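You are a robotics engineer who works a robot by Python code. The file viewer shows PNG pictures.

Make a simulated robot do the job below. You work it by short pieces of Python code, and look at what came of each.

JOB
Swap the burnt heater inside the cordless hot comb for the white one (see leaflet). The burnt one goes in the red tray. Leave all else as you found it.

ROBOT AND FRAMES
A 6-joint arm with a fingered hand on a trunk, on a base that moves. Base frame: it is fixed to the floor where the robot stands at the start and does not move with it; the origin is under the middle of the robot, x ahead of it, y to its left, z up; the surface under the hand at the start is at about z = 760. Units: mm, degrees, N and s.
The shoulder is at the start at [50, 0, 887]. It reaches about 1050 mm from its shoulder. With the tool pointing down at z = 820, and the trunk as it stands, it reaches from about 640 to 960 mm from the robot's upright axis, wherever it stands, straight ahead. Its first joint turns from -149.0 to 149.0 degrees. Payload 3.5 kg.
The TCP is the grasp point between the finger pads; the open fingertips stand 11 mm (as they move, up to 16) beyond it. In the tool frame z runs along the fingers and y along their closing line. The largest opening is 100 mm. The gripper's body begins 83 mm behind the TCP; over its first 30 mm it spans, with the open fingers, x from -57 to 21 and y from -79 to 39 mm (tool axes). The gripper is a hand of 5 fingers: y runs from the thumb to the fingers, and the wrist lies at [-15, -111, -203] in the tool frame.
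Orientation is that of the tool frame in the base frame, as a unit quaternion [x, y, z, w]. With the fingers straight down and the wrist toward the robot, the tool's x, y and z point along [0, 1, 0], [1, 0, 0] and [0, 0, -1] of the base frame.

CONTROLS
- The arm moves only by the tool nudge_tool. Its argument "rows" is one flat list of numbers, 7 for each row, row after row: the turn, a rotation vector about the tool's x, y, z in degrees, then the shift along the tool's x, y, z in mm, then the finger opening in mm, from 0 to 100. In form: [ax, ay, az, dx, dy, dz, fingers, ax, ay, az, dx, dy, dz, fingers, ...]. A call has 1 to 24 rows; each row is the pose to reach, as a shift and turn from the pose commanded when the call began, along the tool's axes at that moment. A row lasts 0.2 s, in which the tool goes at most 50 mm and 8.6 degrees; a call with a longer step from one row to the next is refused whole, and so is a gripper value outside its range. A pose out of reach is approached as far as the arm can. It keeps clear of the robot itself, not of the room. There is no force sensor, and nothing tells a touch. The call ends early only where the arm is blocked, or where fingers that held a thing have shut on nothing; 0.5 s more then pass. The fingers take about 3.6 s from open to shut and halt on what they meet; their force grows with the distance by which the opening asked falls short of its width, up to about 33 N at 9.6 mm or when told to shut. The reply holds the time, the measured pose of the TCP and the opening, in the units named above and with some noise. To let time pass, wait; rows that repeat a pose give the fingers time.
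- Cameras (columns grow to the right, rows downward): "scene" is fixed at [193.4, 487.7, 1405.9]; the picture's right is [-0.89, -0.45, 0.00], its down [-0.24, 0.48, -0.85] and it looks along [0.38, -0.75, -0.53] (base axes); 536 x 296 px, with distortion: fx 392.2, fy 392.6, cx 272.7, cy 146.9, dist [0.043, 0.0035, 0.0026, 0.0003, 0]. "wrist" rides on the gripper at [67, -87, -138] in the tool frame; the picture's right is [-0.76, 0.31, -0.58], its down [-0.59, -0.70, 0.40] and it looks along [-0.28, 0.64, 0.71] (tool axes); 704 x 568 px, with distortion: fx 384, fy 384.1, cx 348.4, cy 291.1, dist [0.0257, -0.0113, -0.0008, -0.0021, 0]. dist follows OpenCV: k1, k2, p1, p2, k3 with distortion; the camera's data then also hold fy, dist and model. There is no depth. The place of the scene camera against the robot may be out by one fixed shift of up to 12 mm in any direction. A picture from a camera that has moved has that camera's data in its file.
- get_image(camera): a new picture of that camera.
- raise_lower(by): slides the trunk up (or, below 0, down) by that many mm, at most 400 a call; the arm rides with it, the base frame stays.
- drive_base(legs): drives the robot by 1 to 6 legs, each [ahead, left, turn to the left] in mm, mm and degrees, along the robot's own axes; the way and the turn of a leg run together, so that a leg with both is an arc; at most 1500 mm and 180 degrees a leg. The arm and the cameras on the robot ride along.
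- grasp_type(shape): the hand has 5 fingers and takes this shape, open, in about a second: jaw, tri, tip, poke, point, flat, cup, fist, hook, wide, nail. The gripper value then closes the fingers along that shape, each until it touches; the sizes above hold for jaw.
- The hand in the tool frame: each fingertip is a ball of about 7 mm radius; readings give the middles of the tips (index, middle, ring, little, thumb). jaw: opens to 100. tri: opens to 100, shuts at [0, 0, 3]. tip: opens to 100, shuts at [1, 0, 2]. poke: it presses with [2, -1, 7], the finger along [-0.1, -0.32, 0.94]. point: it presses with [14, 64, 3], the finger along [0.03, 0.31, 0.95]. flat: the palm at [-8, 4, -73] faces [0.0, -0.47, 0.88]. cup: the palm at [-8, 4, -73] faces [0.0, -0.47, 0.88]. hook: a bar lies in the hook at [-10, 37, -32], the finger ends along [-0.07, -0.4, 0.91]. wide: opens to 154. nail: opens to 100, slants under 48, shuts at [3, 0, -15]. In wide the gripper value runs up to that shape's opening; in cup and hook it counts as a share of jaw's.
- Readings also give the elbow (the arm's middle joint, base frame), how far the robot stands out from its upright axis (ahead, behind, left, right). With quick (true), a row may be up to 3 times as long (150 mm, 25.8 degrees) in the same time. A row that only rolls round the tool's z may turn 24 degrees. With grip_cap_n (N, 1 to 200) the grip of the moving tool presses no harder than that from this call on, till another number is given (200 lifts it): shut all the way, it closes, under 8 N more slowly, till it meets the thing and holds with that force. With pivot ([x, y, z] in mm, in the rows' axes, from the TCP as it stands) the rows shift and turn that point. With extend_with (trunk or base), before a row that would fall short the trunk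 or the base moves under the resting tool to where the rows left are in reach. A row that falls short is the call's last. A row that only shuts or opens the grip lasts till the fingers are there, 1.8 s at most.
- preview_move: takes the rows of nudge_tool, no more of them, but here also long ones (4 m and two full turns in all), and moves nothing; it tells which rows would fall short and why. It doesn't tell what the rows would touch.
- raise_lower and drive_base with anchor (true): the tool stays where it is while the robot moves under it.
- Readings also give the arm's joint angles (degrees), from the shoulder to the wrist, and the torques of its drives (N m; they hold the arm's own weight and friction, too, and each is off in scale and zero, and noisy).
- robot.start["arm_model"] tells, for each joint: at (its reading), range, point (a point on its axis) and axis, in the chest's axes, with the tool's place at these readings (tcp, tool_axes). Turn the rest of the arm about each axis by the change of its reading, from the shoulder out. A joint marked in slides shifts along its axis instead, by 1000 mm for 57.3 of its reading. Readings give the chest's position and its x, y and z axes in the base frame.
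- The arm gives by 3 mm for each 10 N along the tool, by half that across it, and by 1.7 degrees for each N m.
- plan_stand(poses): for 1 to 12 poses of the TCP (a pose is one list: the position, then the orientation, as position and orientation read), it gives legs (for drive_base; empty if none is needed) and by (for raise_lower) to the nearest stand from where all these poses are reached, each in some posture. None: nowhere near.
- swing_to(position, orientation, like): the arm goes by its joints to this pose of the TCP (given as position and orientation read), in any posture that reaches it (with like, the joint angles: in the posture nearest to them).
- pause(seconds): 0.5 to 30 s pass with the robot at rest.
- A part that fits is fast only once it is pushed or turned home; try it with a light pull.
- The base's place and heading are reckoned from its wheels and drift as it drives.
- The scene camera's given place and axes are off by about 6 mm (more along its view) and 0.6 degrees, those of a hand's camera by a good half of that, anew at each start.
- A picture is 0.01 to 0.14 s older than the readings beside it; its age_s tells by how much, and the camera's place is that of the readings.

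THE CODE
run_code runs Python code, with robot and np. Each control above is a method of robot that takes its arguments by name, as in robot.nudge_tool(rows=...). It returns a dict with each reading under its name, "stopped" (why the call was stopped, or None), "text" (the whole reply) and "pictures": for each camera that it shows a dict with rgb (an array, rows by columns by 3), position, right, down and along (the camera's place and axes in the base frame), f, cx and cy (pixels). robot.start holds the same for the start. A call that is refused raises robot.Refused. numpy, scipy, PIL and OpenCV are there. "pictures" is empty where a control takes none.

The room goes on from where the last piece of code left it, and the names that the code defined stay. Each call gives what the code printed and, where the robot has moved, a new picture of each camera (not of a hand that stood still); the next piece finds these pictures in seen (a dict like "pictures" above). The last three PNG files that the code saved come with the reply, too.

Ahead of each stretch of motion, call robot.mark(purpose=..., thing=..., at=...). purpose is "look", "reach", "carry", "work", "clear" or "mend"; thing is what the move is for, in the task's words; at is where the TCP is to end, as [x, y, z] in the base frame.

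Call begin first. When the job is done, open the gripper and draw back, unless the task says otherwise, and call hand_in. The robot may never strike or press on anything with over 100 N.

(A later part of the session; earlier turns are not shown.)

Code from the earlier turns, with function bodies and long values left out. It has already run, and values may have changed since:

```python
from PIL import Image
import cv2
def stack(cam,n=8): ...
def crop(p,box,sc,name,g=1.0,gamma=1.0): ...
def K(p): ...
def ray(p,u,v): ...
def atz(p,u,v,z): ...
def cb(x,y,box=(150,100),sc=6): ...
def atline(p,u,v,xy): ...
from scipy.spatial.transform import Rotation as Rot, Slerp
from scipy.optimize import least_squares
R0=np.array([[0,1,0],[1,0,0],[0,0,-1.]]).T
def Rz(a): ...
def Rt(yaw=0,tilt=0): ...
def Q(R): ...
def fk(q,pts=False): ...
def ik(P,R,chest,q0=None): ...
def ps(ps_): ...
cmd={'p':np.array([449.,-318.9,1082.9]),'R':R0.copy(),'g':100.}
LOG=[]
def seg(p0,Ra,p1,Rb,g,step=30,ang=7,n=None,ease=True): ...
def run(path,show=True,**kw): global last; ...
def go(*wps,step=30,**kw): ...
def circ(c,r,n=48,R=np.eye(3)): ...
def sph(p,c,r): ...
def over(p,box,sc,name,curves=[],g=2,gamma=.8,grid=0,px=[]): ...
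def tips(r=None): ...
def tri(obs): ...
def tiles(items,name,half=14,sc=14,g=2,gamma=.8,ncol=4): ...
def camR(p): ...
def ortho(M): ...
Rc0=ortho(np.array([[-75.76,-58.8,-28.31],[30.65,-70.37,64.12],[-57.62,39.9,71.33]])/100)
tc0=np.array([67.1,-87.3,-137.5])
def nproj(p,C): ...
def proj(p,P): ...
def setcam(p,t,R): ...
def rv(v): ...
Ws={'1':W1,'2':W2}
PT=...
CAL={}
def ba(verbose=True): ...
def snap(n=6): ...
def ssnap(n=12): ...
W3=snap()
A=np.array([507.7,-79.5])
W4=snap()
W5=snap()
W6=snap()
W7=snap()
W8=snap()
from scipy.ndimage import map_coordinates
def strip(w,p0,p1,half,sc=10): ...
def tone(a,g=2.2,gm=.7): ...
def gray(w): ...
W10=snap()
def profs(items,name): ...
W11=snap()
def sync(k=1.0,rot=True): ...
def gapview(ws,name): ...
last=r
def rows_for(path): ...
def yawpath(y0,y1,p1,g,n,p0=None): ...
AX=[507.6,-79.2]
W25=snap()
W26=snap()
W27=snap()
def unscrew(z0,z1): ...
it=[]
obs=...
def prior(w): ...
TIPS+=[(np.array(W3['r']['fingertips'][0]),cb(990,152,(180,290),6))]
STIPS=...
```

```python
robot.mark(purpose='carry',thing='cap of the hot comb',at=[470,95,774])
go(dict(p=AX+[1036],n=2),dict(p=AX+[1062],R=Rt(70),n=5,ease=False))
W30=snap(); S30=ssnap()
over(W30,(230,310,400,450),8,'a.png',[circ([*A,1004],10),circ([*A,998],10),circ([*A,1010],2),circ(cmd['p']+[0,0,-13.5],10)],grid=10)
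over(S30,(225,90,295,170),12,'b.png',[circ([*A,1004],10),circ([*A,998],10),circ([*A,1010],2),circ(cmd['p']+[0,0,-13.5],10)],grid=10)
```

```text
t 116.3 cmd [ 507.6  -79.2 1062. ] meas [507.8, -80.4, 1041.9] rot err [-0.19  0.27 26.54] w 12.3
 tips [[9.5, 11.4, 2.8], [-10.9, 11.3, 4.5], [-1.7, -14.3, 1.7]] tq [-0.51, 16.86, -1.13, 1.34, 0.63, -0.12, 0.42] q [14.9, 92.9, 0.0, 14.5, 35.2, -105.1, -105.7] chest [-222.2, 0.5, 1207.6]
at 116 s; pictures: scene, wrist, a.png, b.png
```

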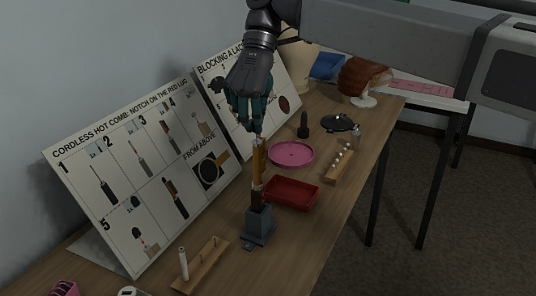

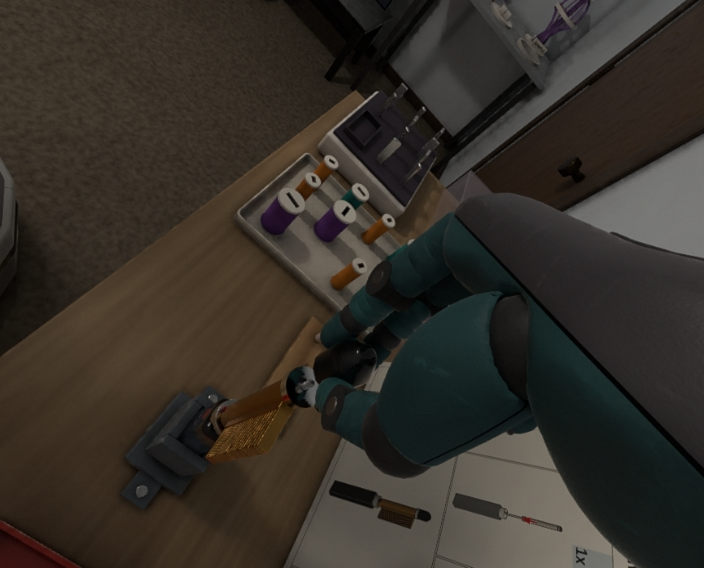

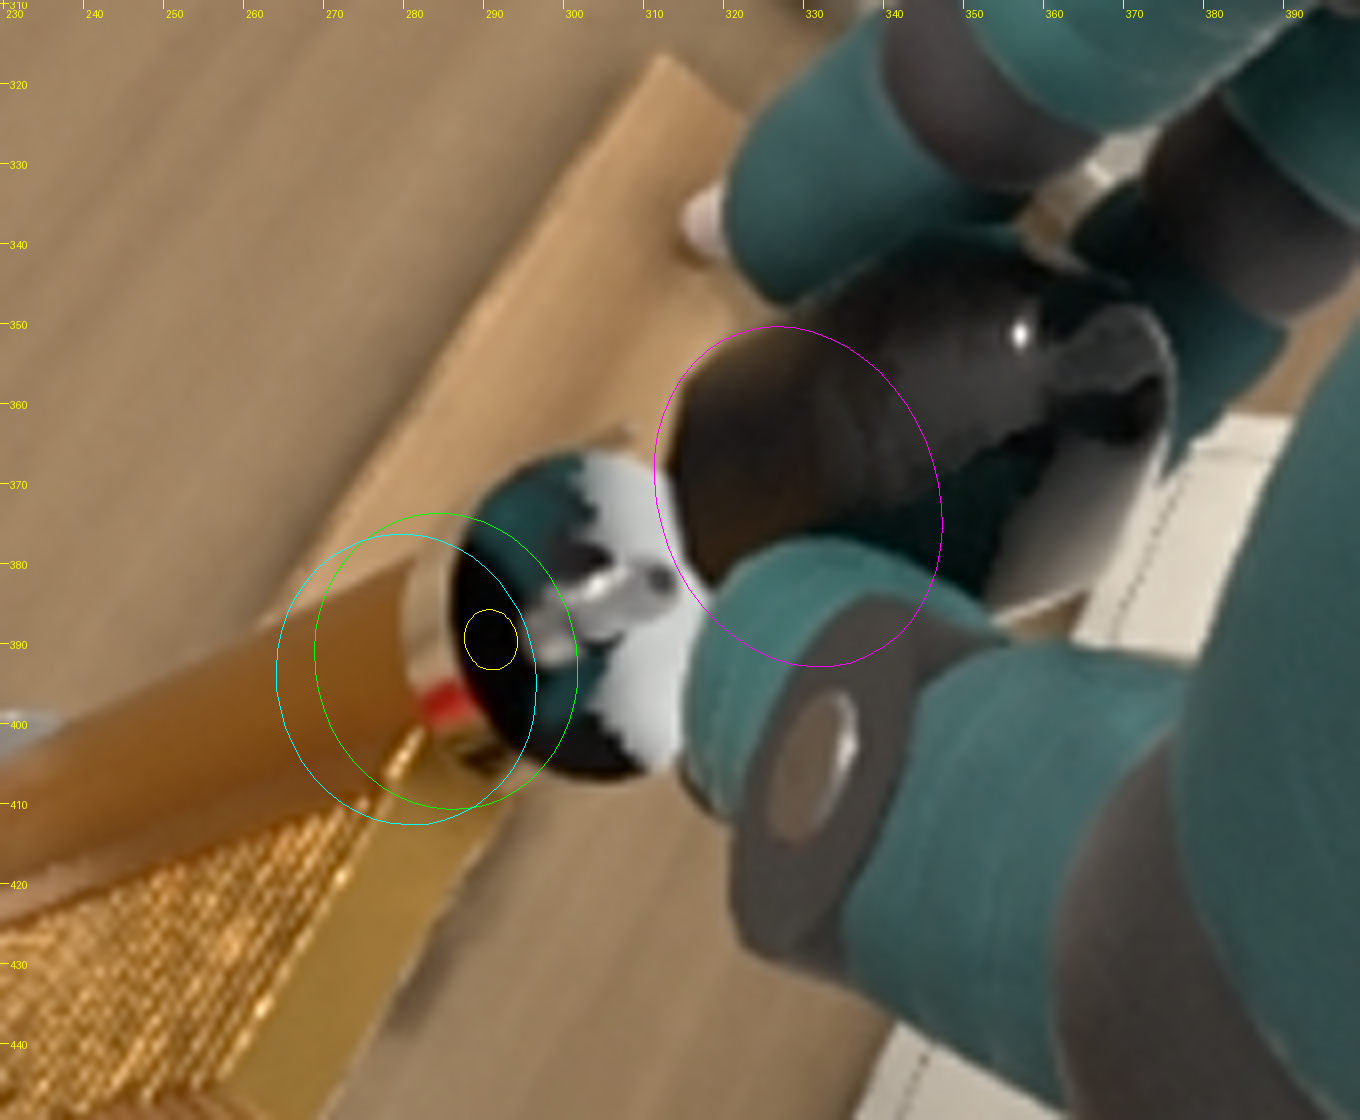

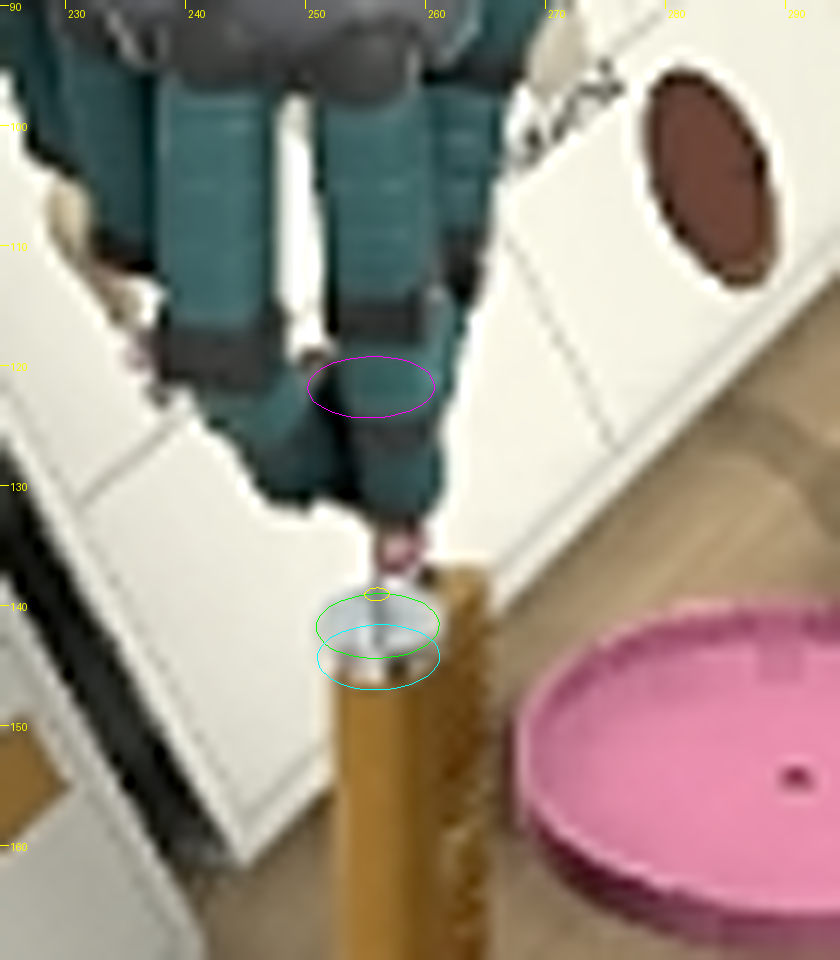

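```python
print(last['text']); print({k:v for k,v in last.items() if k not in robot.start})
def resync():
    w=robot.get_image(camera='wrist')['pictures']['wrist']; Rr=ortho(camR(w))@Rc0.T; pr=w['position']-Rr@tc0
    cmd['p']=(pr+np.array(last['position']))/2; cmd['R']=ortho(Rr+Rot.from_quat(last['orientation']).as_matrix())
    print('resync',cmd['p'],np.degrees(Rot.from_matrix(cmd['R']@R0.T).as_rotvec()))
resync()
from scipy.interpolate import PchipInterpolator
def curve(wps,step=30,ang=7.5,g=None):
    # wps: list of (p,R); smooth path through them from the commanded pose
    P=[cmd['p']]+[np.array(w[0],float) for w in wps]; Rr=[cmd['R']]+[w[1] for w in wps]
    s=[0]
    for i in range(1,len(P)):
        s.append(s[-1]+max(np.linalg.norm(P[i]-P[i-1])/step,np.degrees(Rot.from_matrix(Rr[i-1].T@Rr[i]).magnitude())/ang,.3))
    f=PchipInterpolator(s,np.array(P)); sl=Slerp(s,Rot.from_matrix(np.array(Rr))); n=int(np.ceil(s[-1]))
    return [(f(t),sl(t).as_matrix(),cmd['g'] if g is None else g) for t in np.linspace(0,s[-1],n+1)[1:]]
def pv(path): return robot.preview_move(rows=rows_for(path[:24]))['text'].split('\n')[0]
path=curve([([475,-60,1037],Rt(98)),([465,-15,1015],Rt(96)),([468,95,985],Rt(40)),([470,110,900],Rt(0)),([470,110,790],R0)])
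print(len(path),pv(path))
for p,R,g in path: print(p,np.degrees(Rot.from_matrix(R@R0.T).as_rotvec())[2].round())
```

```text
t: 116.3
position: [507.8, -80.4, 1041.9]
orientation: [-0.057, 0.998, -0.002, -0.002]
gripper_width: 12.3
shape: tri
fingertips: [[9.5, 11.4, 2.8], [-10.9, 11.3, 4.5], [-22.8, -18.6, -53.6], [-32.1, -17.6, -63.1], [-1.7, -14.3, 1.7]]
joint angles: [14.9, 92.9, 0.0, 14.5, 35.2, -105.1, -105.7]
joint torques: [-0.51, 16.86, -1.13, 1.34, 0.63, -0.12, 0.42]
elbow: [440.3, -160.9, 1241.3]
out of reach, approached as far as the arm can: row 4 (row 4: the arm would meet the robot's body; short by 4.0 mm and 6.0 degrees)
joints allow a turn about the tool's z of: [0.0, -20.0]
trunk travel left (down, up): [-704.0, 6.0]
robot x, y, heading: [-219.7, 1.2, 0.2]
stands out: [802.0, 322.0, 310.0, 310.0]
chest position: [-222.2, 0.5, 1207.6]
chest axes: [[1.0, -0.0001, 0.0004], [0.0001, 1.0, -0.0003], [-0.0004, 0.0003, 1.0]]
{'out of reach, approached as far as the arm can': "row 4 (row 4: the arm would meet the robot's body; short by 4.0 mm and 6.0 degrees)", "joints allow a turn about the tool's z of": [0.0, -20.0]}
resync [ 508.17  -79.4  1041.87] [-0.08  0.28 96.56]
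20 every row is in reach
[ 479.81  -65.77 1038.77] 98.0
[ 469.26  -43.58 1029.39] 97.0
[ 465.03  -16.57 1015.58] 96.0
[ 465.08    2.95 1009.64] 89.0
[ 465.33   21.81 1005.39] 82.0
[ 465.71   39.6  1002.2 ] 75.0
[466.18  55.86 999.54] 67.0
[466.69  70.1  996.87] 60.0
[467.21  81.85 993.64] 53.0
[467.69  90.64 989.31] 45.0
[468.1   96.1  983.24] 38.0
[468.55 100.28 973.49] 31.0
[469.03 103.97 959.99] 24.0
[469.48 106.95 943.51] 16.0
[469.82 109.02 924.85] 9.0
[469.99 109.96 904.77] 2.0
[470.   110.   882.43] 0.0
[470.   110.   855.09] 0.0
[470.   110.   823.87] 0.0
[470. 110. 790.] 0.0
at 116 s; pictures: scene, wrist
```

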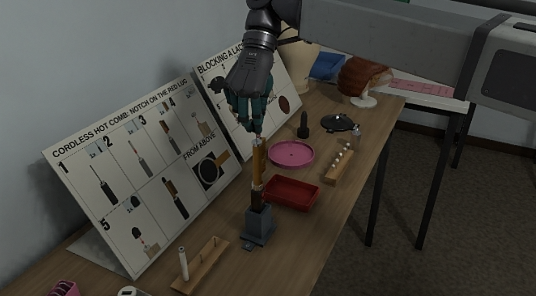

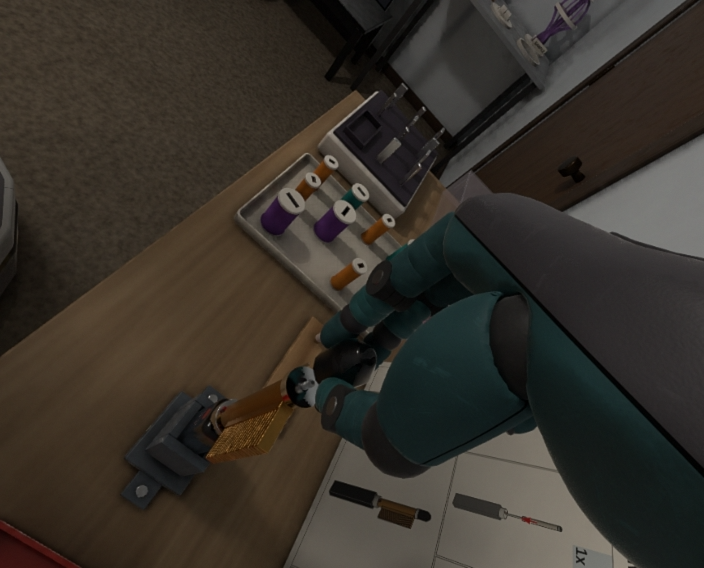

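```python
def run(path,show=True,**kw):
    global last
    for k in range(0,len(path),24):
        part=path[k:k+24]
        r=robot.nudge_tool(rows=rows_for(part),**kw); last=r
        cmd['p'],cmd['R'],cmd['g']=np.array(part[-1][0],float),part[-1][1],part[-1][2]
        LOG.append((cmd['p'].copy(),cmd['R'].copy(),{k:v for k,v in r.items() if k not in('pictures','text')}))
        extra={k:v for k,v in r.items() if k not in robot.start and not k.startswith('joints allow')}
        if extra: print('EXTRA',extra)
        if r['stopped'] or any('reach' in k for k in extra):
            print('STOPPED',r['text']); resync(); raise RuntimeError('move ended short')
    if show:
        e=np.degrees(Rot.from_matrix(Rot.from_quat(r['orientation']).as_matrix()@cmd['R'].T).as_rotvec())
        print('t',r['t'],'cmd',cmd['p'],'meas',r['position'],'rot err',e,'w',r['gripper_width'])
        print(' tips',[r['fingertips'][i] for i in (0,1,4)],'tq',r['joint torques'])
    return r
print(atz(W6,130,205,775))
run(path)
W31=snap(); S31=ssnap()
c=cmd['p']
over(W31,(0,0,704,568),2,'a.png',[circ(c+[0,0,-13.5],10),circ([c[0],c[1],760],10)])
over(S31,(150,170,290,296),8,'b.png',[circ(c+[0,0,-13.5],10),circ([c[0],c[1],760],10)])
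```

```text
[480.78 158.64 775.  ]
t 121.5 cmd [470. 110. 790.] meas [466.2, 112.8, 791.2] rot err [0.41 0.08 0.32] w 13.5
 tips [[8.2, 12.6, 3.0], [-8.4, 10.9, 3.1], [0.4, -15.2, 1.8]] tq [0.16, 13.81, -0.96, -8.3, 0.1, 0.86, 0.37]
at 122 s; pictures: scene, wrist, a.png, b.png
```

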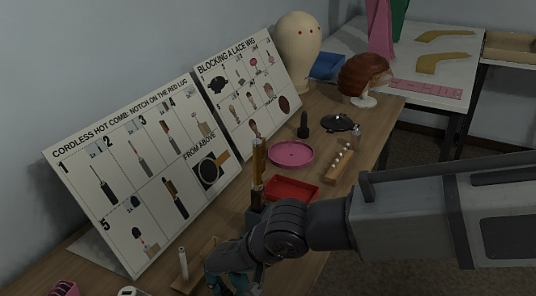

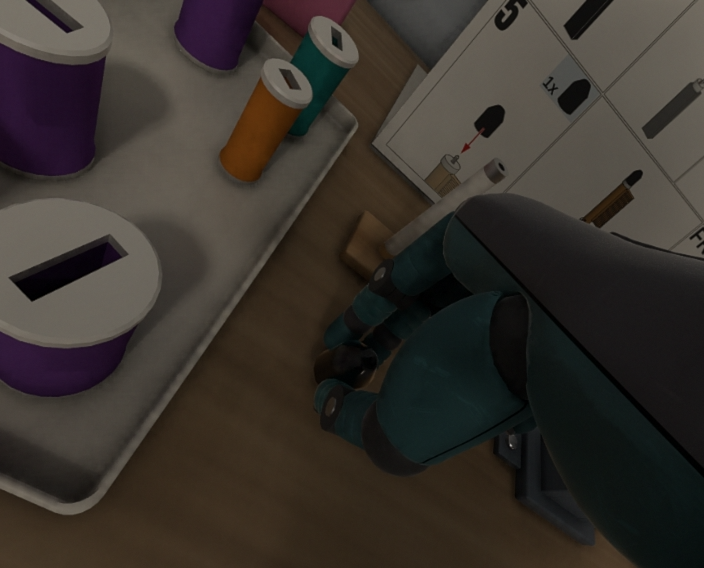

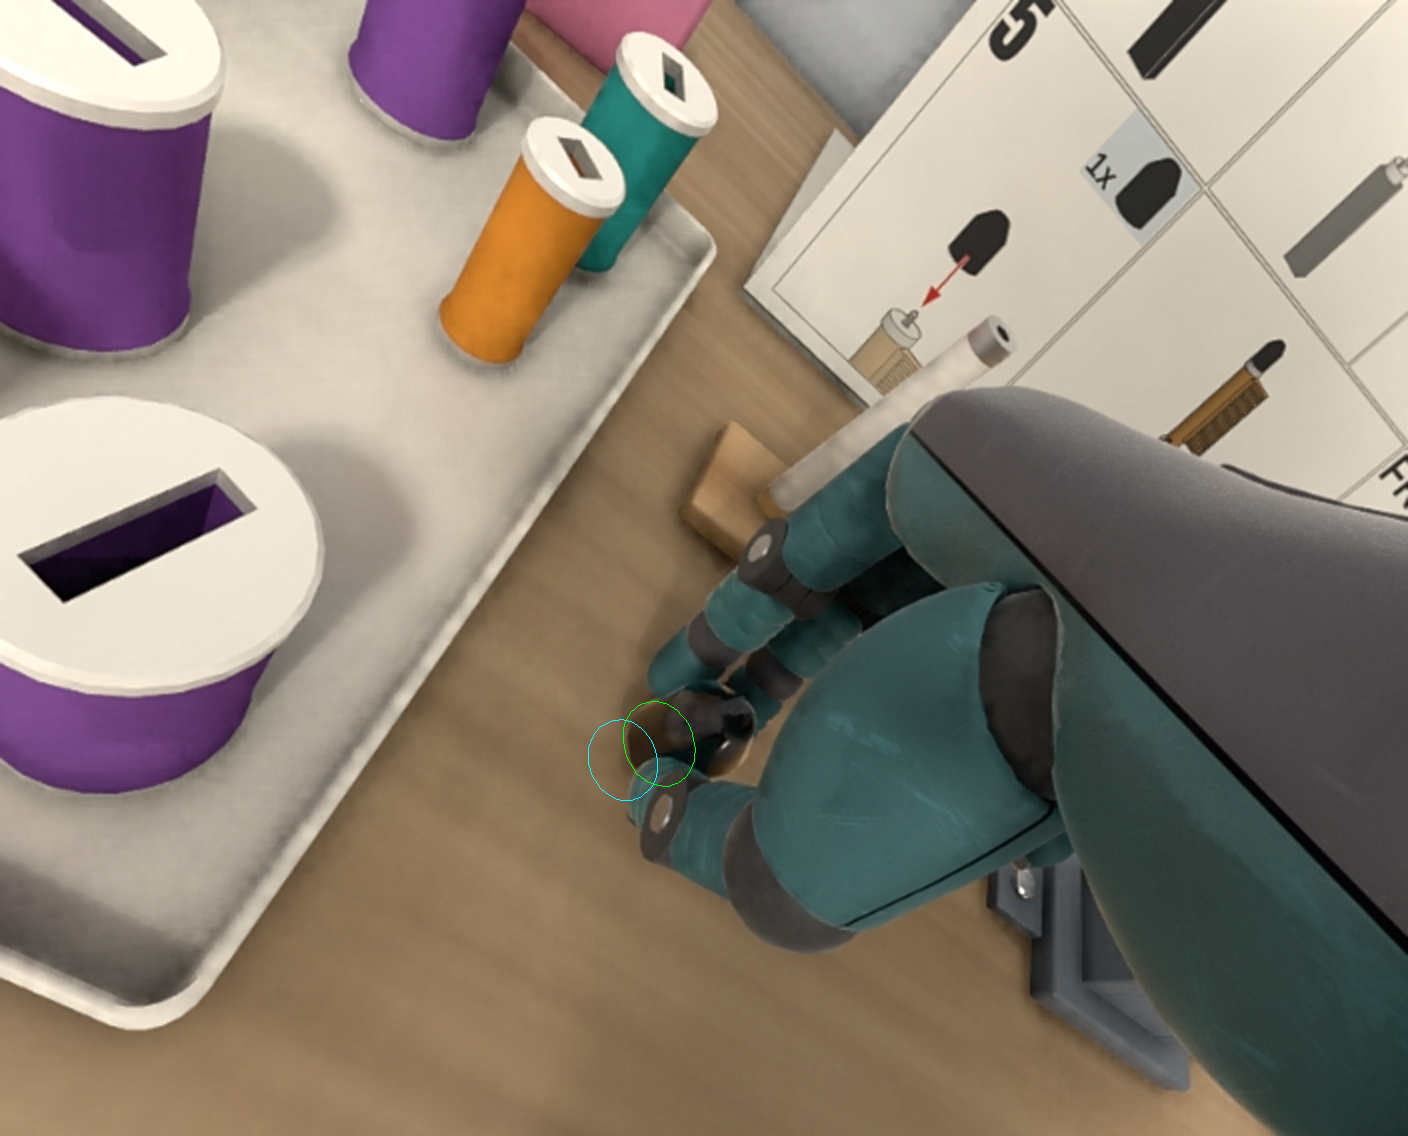

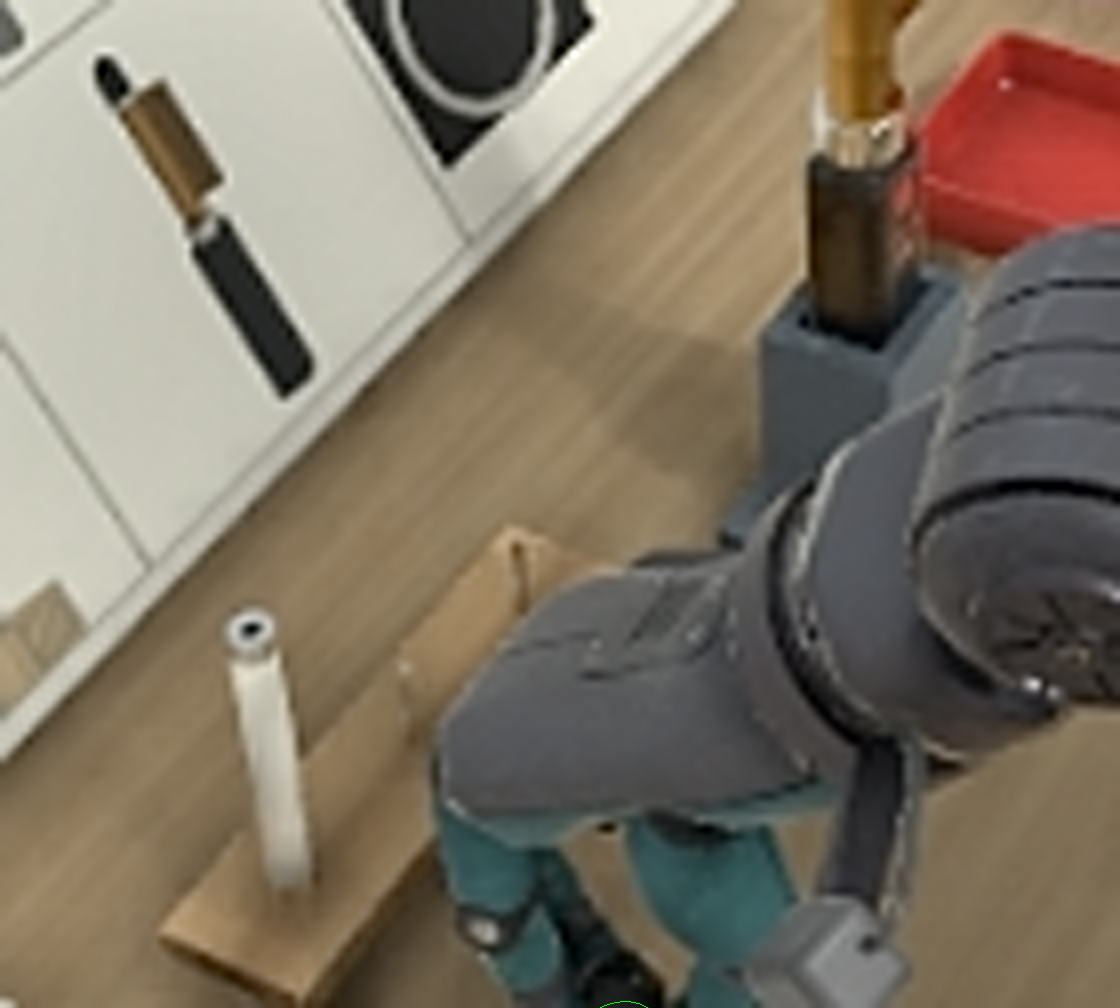

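```python
resync()
robot.mark(purpose='carry',thing='cap of the hot comb',at=[467,108,773])
go(dict(p=[467,108,777],R=R0,n=2),dict(p=[467,108,772.8],n=2))
W32=snap()
robot.mark(purpose='clear',thing='cap of the hot comb',at=[467,108,773])
go(dict(g=36))
W33=snap()
ims=[tone(strip(w,(280,390),(390,345),45,7),3,.8) for w in (W31,W32,W33)]
Image.fromarray(np.hstack(ims)).resize((1875,472)).save('b.png')
```

```text
resync [466.57 112.48 790.78] [0.38 0.08 0.36]
t 122.6 cmd [467.  108.  772.8] meas [469.7, 106.9, 772.1] rot err [-0.16 -0.16 -0.16] w 13.3
 tips [[8.2, 12.6, 3.0], [-8.4, 10.9, 3.1], [-0.5, -15.2, 1.2]] tq [-0.41, 13.38, -1.07, -9.37, -0.03, 1.04, 0.47]
t 124.3 cmd [467.  108.  772.8] meas [469.5, 106.8, 772.3] rot err [-0.16 -0.16 -0.16] w 37.4
 tips [[9.3, 25.0, 4.7], [-9.0, 25.3, 4.2], [-0.1, -26.7, 3.3]] tq [-0.43, 13.62, -1.15, -9.06, 0.03, 0.97, 0.43]
at 124 s; pictures: scene, wrist, b.png
```

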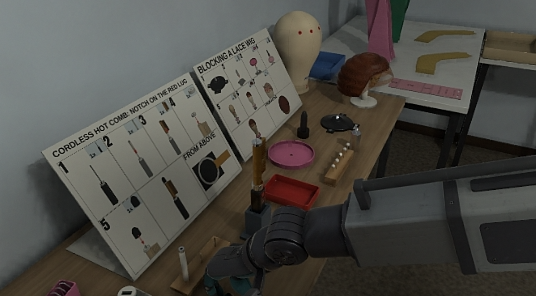

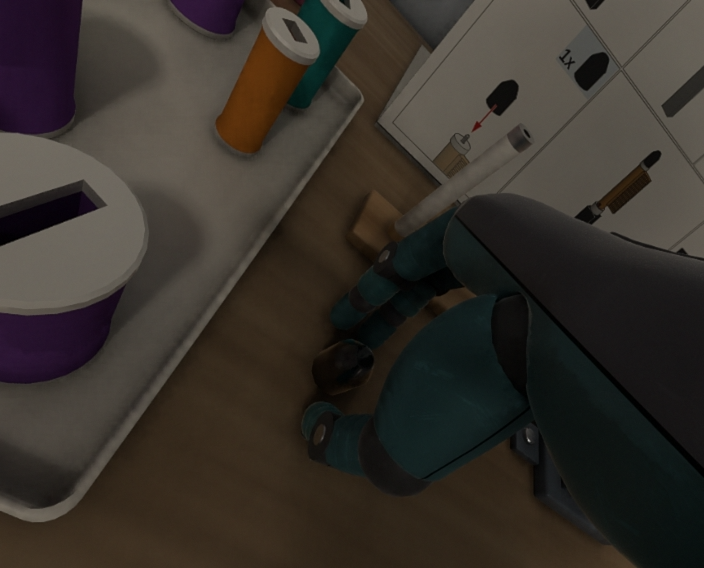

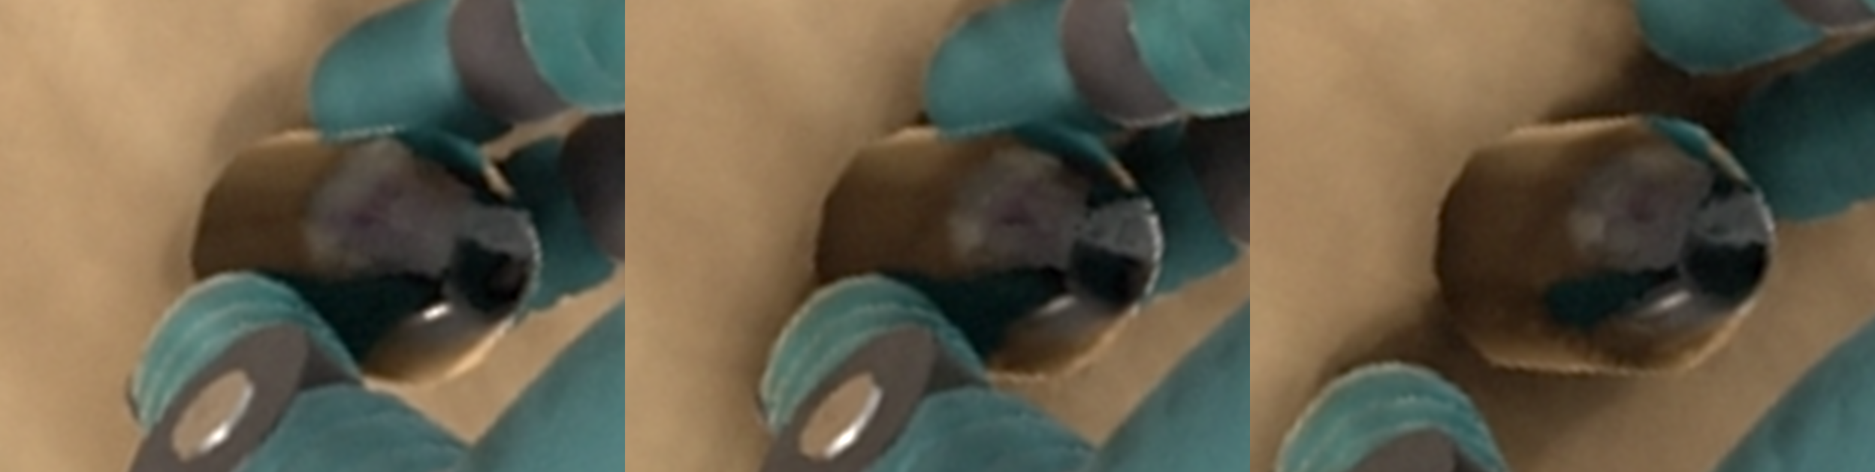

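```python
cmd['p']=np.array([469.6,106.7,772.3]); cmd['R']=rv([-.08,-.08,-.08])@R0
CAPXY=cmd['p'][:2].copy()
robot.mark(purpose='reach',thing='washer on the hot comb',at=[507.7,-79.3,1006])
path=curve([([470,106,825],R0),([482,60,970],R0),([495,5,1038],R0),([507.7,-79.3,1040],R0)],step=38,g=36)
print(pv(path)); run(path)
W34=snap(); S34=ssnap()
over(W34,(230,310,400,450),8,'a.png',[circ([*A,1004],10),circ([*A,998],10),circ([*A,1010],2)],grid=10)
over(S34,(225,90,295,170),12,'b.png',[circ([*A,1004],10),circ([*A,998],10),circ([*A,1010],2)],grid=10)
```

```text
every row is in reach
t 127.0 cmd [ 507.7  -79.3 1040. ] meas [508.0, -77.1, 1042.7] rot err [ 0.   -0.16 -0.16] w 37.2
 tips [[9.3, 25.0, 4.7], [-9.0, 25.3, 4.2], [-0.1, -26.7, 3.3]] tq [-0.78, 14.6, -1.02, 0.99, 0.17, 0.94, 0.47]
at 127 s; pictures: scene, wrist, a.png, b.png
```

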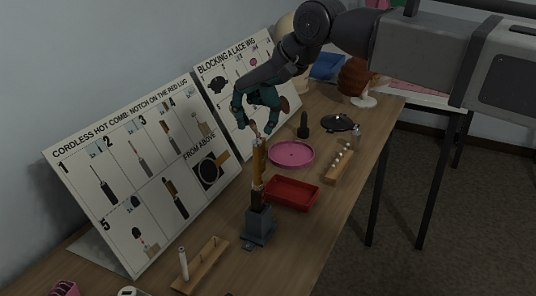

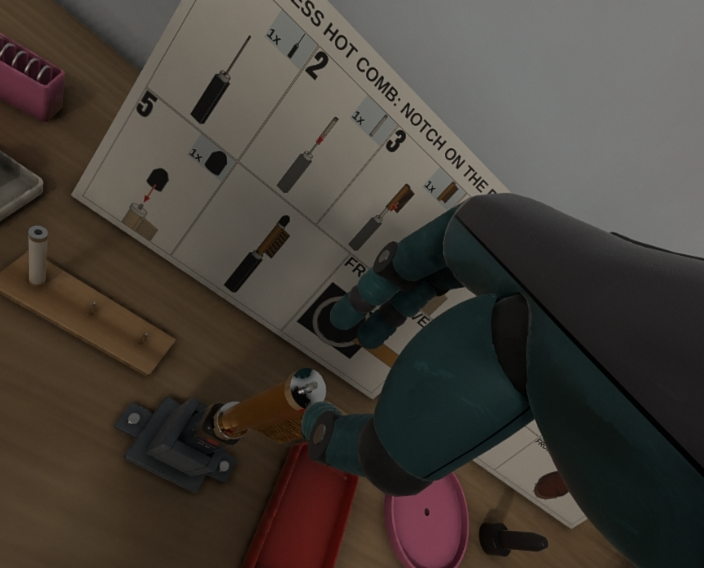

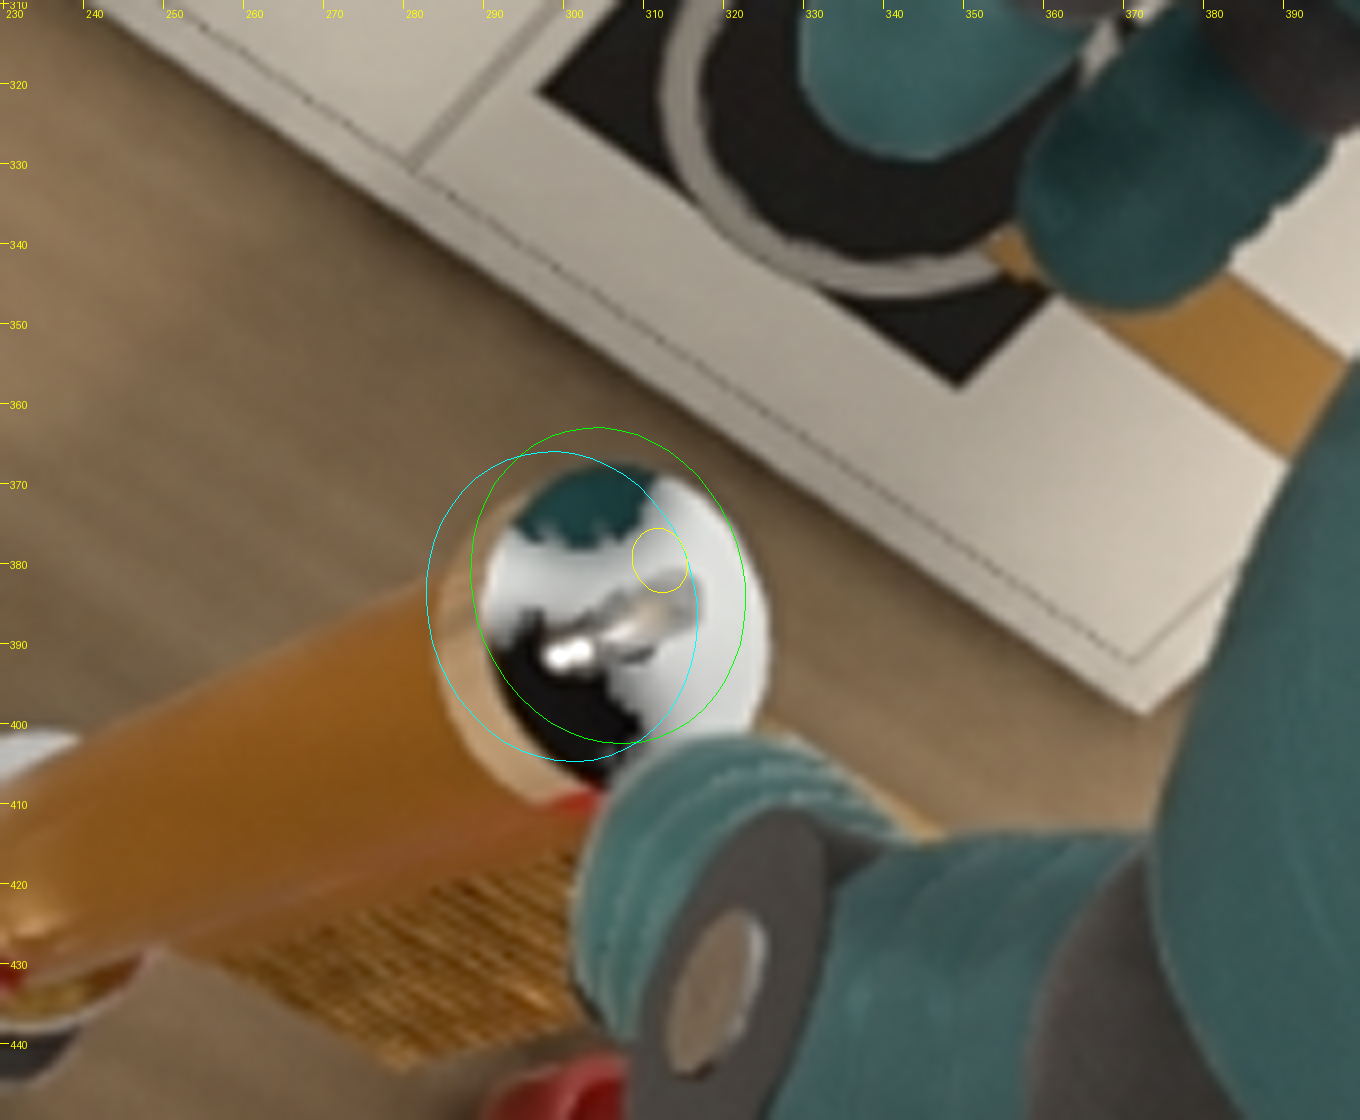

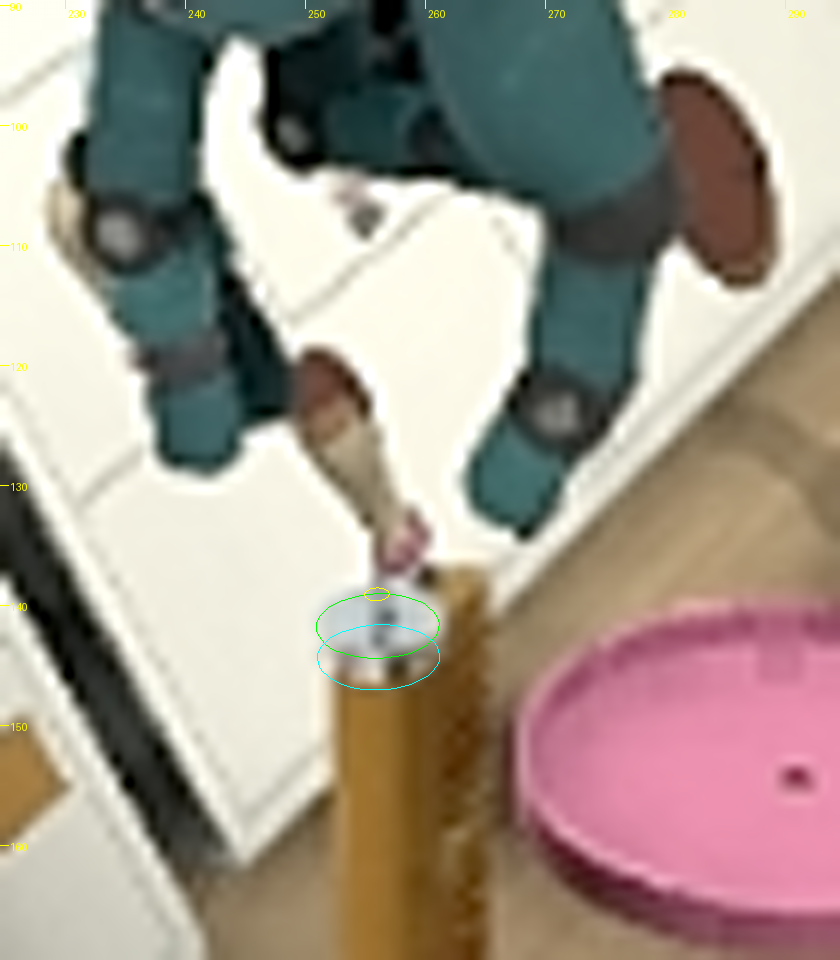

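```python
def rays(p,uv):
    n=cv2.undistortPoints(np.array(uv,float).reshape(-1,1,2),K(p),np.array(p['dist'],float))[:,0]
    return np.c_[n,np.ones(len(n))]@camR(p).T
def onplane(p,uv,P0,N):
    d=rays(p,uv); return p['position']+d*(((P0-p['position'])@N)/(d@N))[:,None]
X=CAL['X']; Lp=np.array([X[n] for n in('lc1','lc2','o1','o2')]); LP0=Lp.mean(0); LN=np.linalg.svd(Lp-LP0)[2][2]; LN*=np.sign(LN[2]); print(LN)
HM=np.zeros((568,704),np.uint8)
cv2.fillPoly(HM,[np.array([(704,245),(600,222),(500,185),(455,195),(370,250),(310,310),(295,360),(285,440),(320,480),(400,510),(450,490),(530,440),(600,568),(704,568)])],1)
def G(w):
    if 'G' not in w: w['G']=np.log(w['rgb'].mean(-1).astype(np.float32)+25)
    return w['G']
def match(ref,w,P,N,h=7,s=7):
    uv=proj(w,P)[0]
    if (P-w['position'])@w['along']<30: return None
    u,v=int(round(uv[0])),int(round(uv[1])); m=h+s
    if u<m or v<m or u>=704-m or v>=568-m or HM[v-h:v+h+1,u-h:u+h+1].any(): return None
    gx,gy=np.meshgrid(np.arange(-h,h+1),np.arange(-h,h+1))
    q=proj(ref,onplane(w,np.c_[gx.ravel()+uv[0],gy.ravel()+uv[1]],P,N))
    if q.min()<0 or q[:,0].max()>703 or q[:,1].max()>567: return None
    T=map_coordinates(G(ref),[q[:,1],q[:,0]],order=1).reshape(gx.shape).astype(np.float32)
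    C=cv2.matchTemplate(G(w)[v-m:v+m+1,u-m:u+m+1],T,cv2.TM_CCOEFF_NORMED)
    j,i=np.unravel_index(C.argmax(),C.shape)
    if C[j,i]<.88 or min(i,j)==0 or max(i,j)==2*s: return None
    c=C[j-1:j+2,i-1:i+2]; g=np.array([c[1,2]-c[1,0],c[2,1]-c[0,1]])/2; xy=(c[2,2]+c[0,0]-c[0,2]-c[2,0])/4
    H=np.array([[c[1,2]+c[1,0]-2*c[1,1],xy],[xy,c[2,1]+c[0,1]-2*c[1,1]]])
    if np.linalg.eigvalsh(H).max()>-.015: return None
    d=-np.linalg.solve(H,g)
    if abs(d).max()>1: return None
    return (u+i-s+d[0],v+j-s+d[1])
LM={}
for k in ('2','1'):
    w=Ws[k]; c=cv2.goodFeaturesToTrack(G(w),200,.03,14,mask=1-cv2.dilate(HM,np.ones((15,15),np.uint8)),blockSize=5)[:,0]
    P=onplane(w,c,LP0,LN); ok=(P[:,1]<145)&(P[:,1]>-267)&(P[:,2]>775)&(P[:,2]<1020)
    if k=='1': ok&=P[:,1]<-110
    for i in np.where(ok)[0][:(50 if k=='2' else 20)]:
        n='_%s_%d'%(k,i); LM[n]=(k,LN); PT[n]={k:tuple(c[i])}; X[n]=P[i]
for n in ('dish','scr1','scr2'): LM[n]=('2',np.array([0,0,1.]))
for k,w in {'31':W31,'33':W33,'34':W34}.items():
    Ws[k]=w; prior(w); setcam(w,w['cmd'][0]+w['cmd'][1]@CAL['tc'],w['cmd'][1]@CAL['Rc'])
for n,(rk,N) in list(LM.items()):
    for k,w in Ws.items():
        if k in PT[n]: continue
        m=match(Ws[rk],w,X[n],N)
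        if m: PT[n][k]=m
    if len(PT[n])<3: del PT[n],LM[n]
print(len(LM),{k:sum(k in PT[n] for n in PT) for k in Ws})
import time; t=time.time(); ba(); print(time.time()-t)
```

```text
[-0.87  0.    0.5 ]
53 {'1': 27, '2': 56, '3': 47, '6': 14, '7': 13, '25': 19, '26': 3, '27': 4, '31': 9, '33': 8, '34': 43}
cost 40.24191337269244 336 mount [-0.14  1.94  3.2   0.17 -0.23  0.08] scene [-9.4   1.01  1.75  0.19  0.15 -0.09]
1 [ 0.1  -0.13 -0.08 -0.07 -0.02 -0.04]
2 [-0.84 -0.2  -0.32 -0.16  0.11 -0.07]
3 [-0.38  0.15  0.18  0.04  0.06  0.  ]
6 [ 0.75  0.59 -0.13 -0.   -0.05  0.06]
7 [ 0.   -0.13 -0.24  0.06 -0.01  0.16]
25 [ 0.41 -0.45 -0.14 -0.09 -0.    0.03]
26 [-0.04 -0.44 -0.29 -0.03  0.03 -0.07]
27 [-0.31 -0.2   0.18 -0.07  0.02 -0.02]
31 [-0.11  0.85  0.03  0.04 -0.04  0.07]
33 [ 0.33 -0.42  0.24  0.02 -0.   -0.04]
34 [ 0.08  0.64  0.62  0.07 -0.03 -0.03]
dish [ 572.63 -399.78  764.25]
scr1 [ 507.83 -127.77  767.65]
scr2 [507.78 -31.69 767.3 ]
wtop [567.7  105.24 858.07]
p2top [567.56  55.18 795.89]
p3top [567.95   5.15 795.5 ]
p2bot [567.54  55.15 769.64]
p3bot [567.39   5.68 769.89]
lc1 [ 662.97 -271.6   765.05]
lc2 [663.17 149.46 763.69]
o1 [ 689.6  -255.7   812.12]
o2 [ 700.38 -255.63  830.1 ]
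2.0558838844299316
at 127 s; pictures: none, as the robot has not moved
```

```python
def loc(w,verbose=True):
    prior(w); p0,Rp=w['cmd']; x=np.zeros(6)
    def pose(x): R=rv(x[3:])@Rp; p=p0+x[:3]; return p,R
    for it in range(2):
        p,R=pose(x); setcam(w,p+R@CAL['tc'],R@CAL['Rc'])
        Ps=[];U=[]
        for n,(rk,N) in LM.items():
            m=match(Ws[rk],w,CAL['X'][n],N,s=8 if it==0 else 3)
            if m: Ps.append(CAL['X'][n]);U.append(m)
        Ps=np.array(Ps).reshape(-1,3);U=np.array(U).reshape(-1,2)
        def f(x):
            p,R=pose(x); return np.r_[x[:3]/1.2,x[3:]/.15,((nproj(w,(Ps-p-R@CAL['tc'])@(R@CAL['Rc']))-U)/.2).ravel()]
        s=least_squares(f,x,loss='soft_l1',f_scale=1.5); x=s.x
    p,R=pose(x); setcam(w,p+R@CAL['tc'],R@CAL['Rc']); w['tool']=(p,R)
    sd=np.sqrt(np.diag(np.linalg.inv(s.jac.T@s.jac)))
    if verbose: print('loc',p,'-cmd',p-w['cmd0'][0],'rot',np.degrees(Rot.from_matrix(R@w['cmd0'][1].T).as_rotvec()),'n',len(U),'rms %.2f'%(.2*np.sqrt(np.mean(s.fun[6:]**2)) if len(U) else 0),'sd',sd[:3])
    return p,R
for w in (W3,W4,W5,W7,W8,W10,W11,W31,W32,W33,W34): loc(w)
def edgefit(w,model,x0,it=4,search=3.5,pri=None):
    # model(x)-> list of 3D polylines; pulls them to the strongest colour edge along the normal
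    x=np.array(x0,float); Lg=np.log(w['rgb']+20)
    for k in range(it):
        E=[];Nn=[];Wt=[]
        for c in model(x):
            uv=proj(w,c); t=np.gradient(uv,axis=0); t/=np.linalg.norm(t,axis=1)[:,None]; n=np.c_[-t[:,1],t[:,0]]
            sr=search if k<2 else min(search,1.5); s=np.arange(-sr,sr+.01,.1); Pq=uv[:,None]+s[None,:,None]*n[:,None]
            V=np.stack([map_coordinates(w['rgb'][...,ch],[Pq[...,1],Pq[...,0]],order=3) for ch in range(3)],-1)
            g=np.linalg.norm(np.gradient(V,axis=1),axis=2)*10; j=g.argmax(1)
            E.append(uv+s[j][:,None]*n);Nn.append(n);Wt.append(np.clip(g.max(1)/10,0,1)*((j>0)&(j<len(s)-1)))
        E=np.vstack(E);Nn=np.vstack(Nn);Wt=np.concatenate(Wt)
        f=lambda x: np.r_[Wt*np.sum((proj(w,np.vstack(model(x)))-E)*Nn,1),[] if pri is None else .3*(x-x0)/np.array(pri)]
        s=least_squares(f,x,loss='cauchy',f_scale=.3); x=s.x
    return x,np.median(abs(s.fun))
def arc(c,r,a0=0,a1=360,n=60,R=np.eye(3)):
    a=np.radians(np.linspace(a0,a1,n)); return np.array(c)+r*np.stack([np.cos(a),np.sin(a),0*a],1)@R.T
c0=atz(W34,307.8,387.5,1003)
x,e=edgefit(W34,lambda x:[arc([x[0],x[1],1003],x[2],-100,190)],[c0[0],c0[1],10]); print(x,e)
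W30['cmd']=(np.array([508.1,-79.6,1041.9]),Rt(96.6)); loc(W30)
c1=atz(W30,303,386.5,1003); x1,e=edgefit(W30,lambda x:[arc([x[0],x[1],1003],x[2],90,320)],[c1[0],c1[1],10]); print(x1,e)
print(tri([(W34,*proj(W34,[x[0],x[1],1003])[0]),(W30,*proj(W30,[x1[0],x1[1],1003])[0])]))
print('rod tip',tri([(W34,313.7,385),(W30,310.7,383)]))
x2,e=edgefit(W34,lambda z:[arc([x[0],x[1],z[0]],x[2],80,190)],[997.5]); print(x2,e)
```

```text
loc [ 506.26  -79.28 1016.38] -cmd [-0.74 -0.08 -0.12] rot [-0.01  0.01 -0.02] n 43 rms 0.06 sd [0.16 0.16 0.21]
loc [ 506.32  -79.47 1015.99] -cmd [-0.68 -0.27 -0.51] rot [ 0.01  0.02 -0.  ] n 43 rms 0.08 sd [0.17 0.16 0.21]
loc [ 506.97  -78.71 1026.84] -cmd [-0.03  0.49 -1.66] rot [-0.02 -0.02 -0.05] n 43 rms 0.08 sd [0.18 0.17 0.21]
loc [ 507.24  -79.4  1015.97] -cmd [-0.06 -0.2  -0.83] rot [-0.13 -0.14  0.02] n 11 rms 0.09 sd [0.29 0.19 0.22]
loc [ 507.3   -79.61 1015.86] -cmd [-0.   -0.41 -0.94] rot [-0.19  0.13 -0.18] n 10 rms 0.10 sd [0.37 0.28 0.26]
loc [ 506.85  -81.22 1018.7 ] -cmd [-0.45 -2.02  0.7 ] rot [-0.19  0.02  0.11] n 10 rms 0.08 sd [0.37 0.28 0.26]
loc [ 507.71  -79.93 1016.62] -cmd [-0.09 -2.03 -0.38] rot [-0.16  0.04  0.09] n 9 rms 0.09 sd [0.39 0.35 0.39]
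loc [467.58 112.78 790.54] -cmd [-2.42  2.78  0.54] rot [ 0.35 -0.01  0.26] n 10 rms 0.18 sd [0.41 0.38 0.55]
loc [469.9  106.38 772.81] -cmd [ 2.9  -1.62  0.01] rot [-0.09 -0.17 -0.14] n 8 rms 0.10 sd [0.57 0.37 0.56]
loc [469.71 106.28 772.59] -cmd [ 2.71 -1.72 -0.21] rot [-0.11 -0.14 -0.16] n 8 rms 0.07 sd [0.56 0.37 0.55]
loc [ 508.57  -77.28 1042.69] -cmd [0.87 2.02 2.69] rot [ 0.05 -0.11 -0.14] n 43 rms 0.06 sd [0.2  0.18 0.21]
[508.8  -81.22  10.57] 0.0991212991878394
loc [ 507.02  -78.64 1042.68] -cmd [-1.08  0.96  0.78] rot [-0.3   0.1   0.06] n 6 rms 0.17 sd [0.54 0.53 0.44]
[508.54 -79.01  10.63] 0.09580193349637733
(array([ 507.7 ,  -80.26, 1005.34]), array([0.05, 0.05]))
rod tip (array([ 507.66,  -79.89, 1011.39]), array([0.15, 0.15]))
[996.4] 0.099323806222898
at 127 s; pictures: none, as the robot has not moved
```

```python
def vsync(w,k=1.0,kr=.6):
    p,R=w['tool']; cmd['p']=cmd['p']+k*(p-cmd['p'])
    cmd['R']=Rot.from_rotvec(kr*Rot.from_matrix(R@cmd['R'].T).as_rotvec()).as_matrix()@cmd['R']
def look(n=6):
    w=snap(n); loc(w); return w
vsync(W34,.8)
A=np.array([507.7,-80.3])
go(dict(p=[507.6,-80.0,1006.6],R=R0,g=32,step=12))
W35=look(); T=tips()
over(W35,(250,290,420,450),8,'a.png',[circ([*A,1005.3],10.5),circ([*A,999],10.5),circ([*A,1011.4],2)]+[sph(W35,T[i],7) for i in (0,1,4)],grid=10)
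```

```text
t 128.0 cmd [ 507.6  -80.  1006.6] meas [507.8, -81.7, 1006.0] rot err [-0.16 -0.16 -0.16] w 32.2
 tips [[9.3, 25.0, 4.7], [-9.6, 23.2, 4.6], [0.3, -21.9, 1.8]] tq [-0.56, 14.8, -0.98, -0.39, 0.19, 0.93, 0.44]
loc [ 507.9   -82.25 1006.31] -cmd [ 0.3  -2.25 -0.29] rot [-0.03 -0.12 -0.18] n 42 rms 0.10 sd [0.16 0.15 0.2 ]
at 128 s; pictures: scene, wrist, a.png
```

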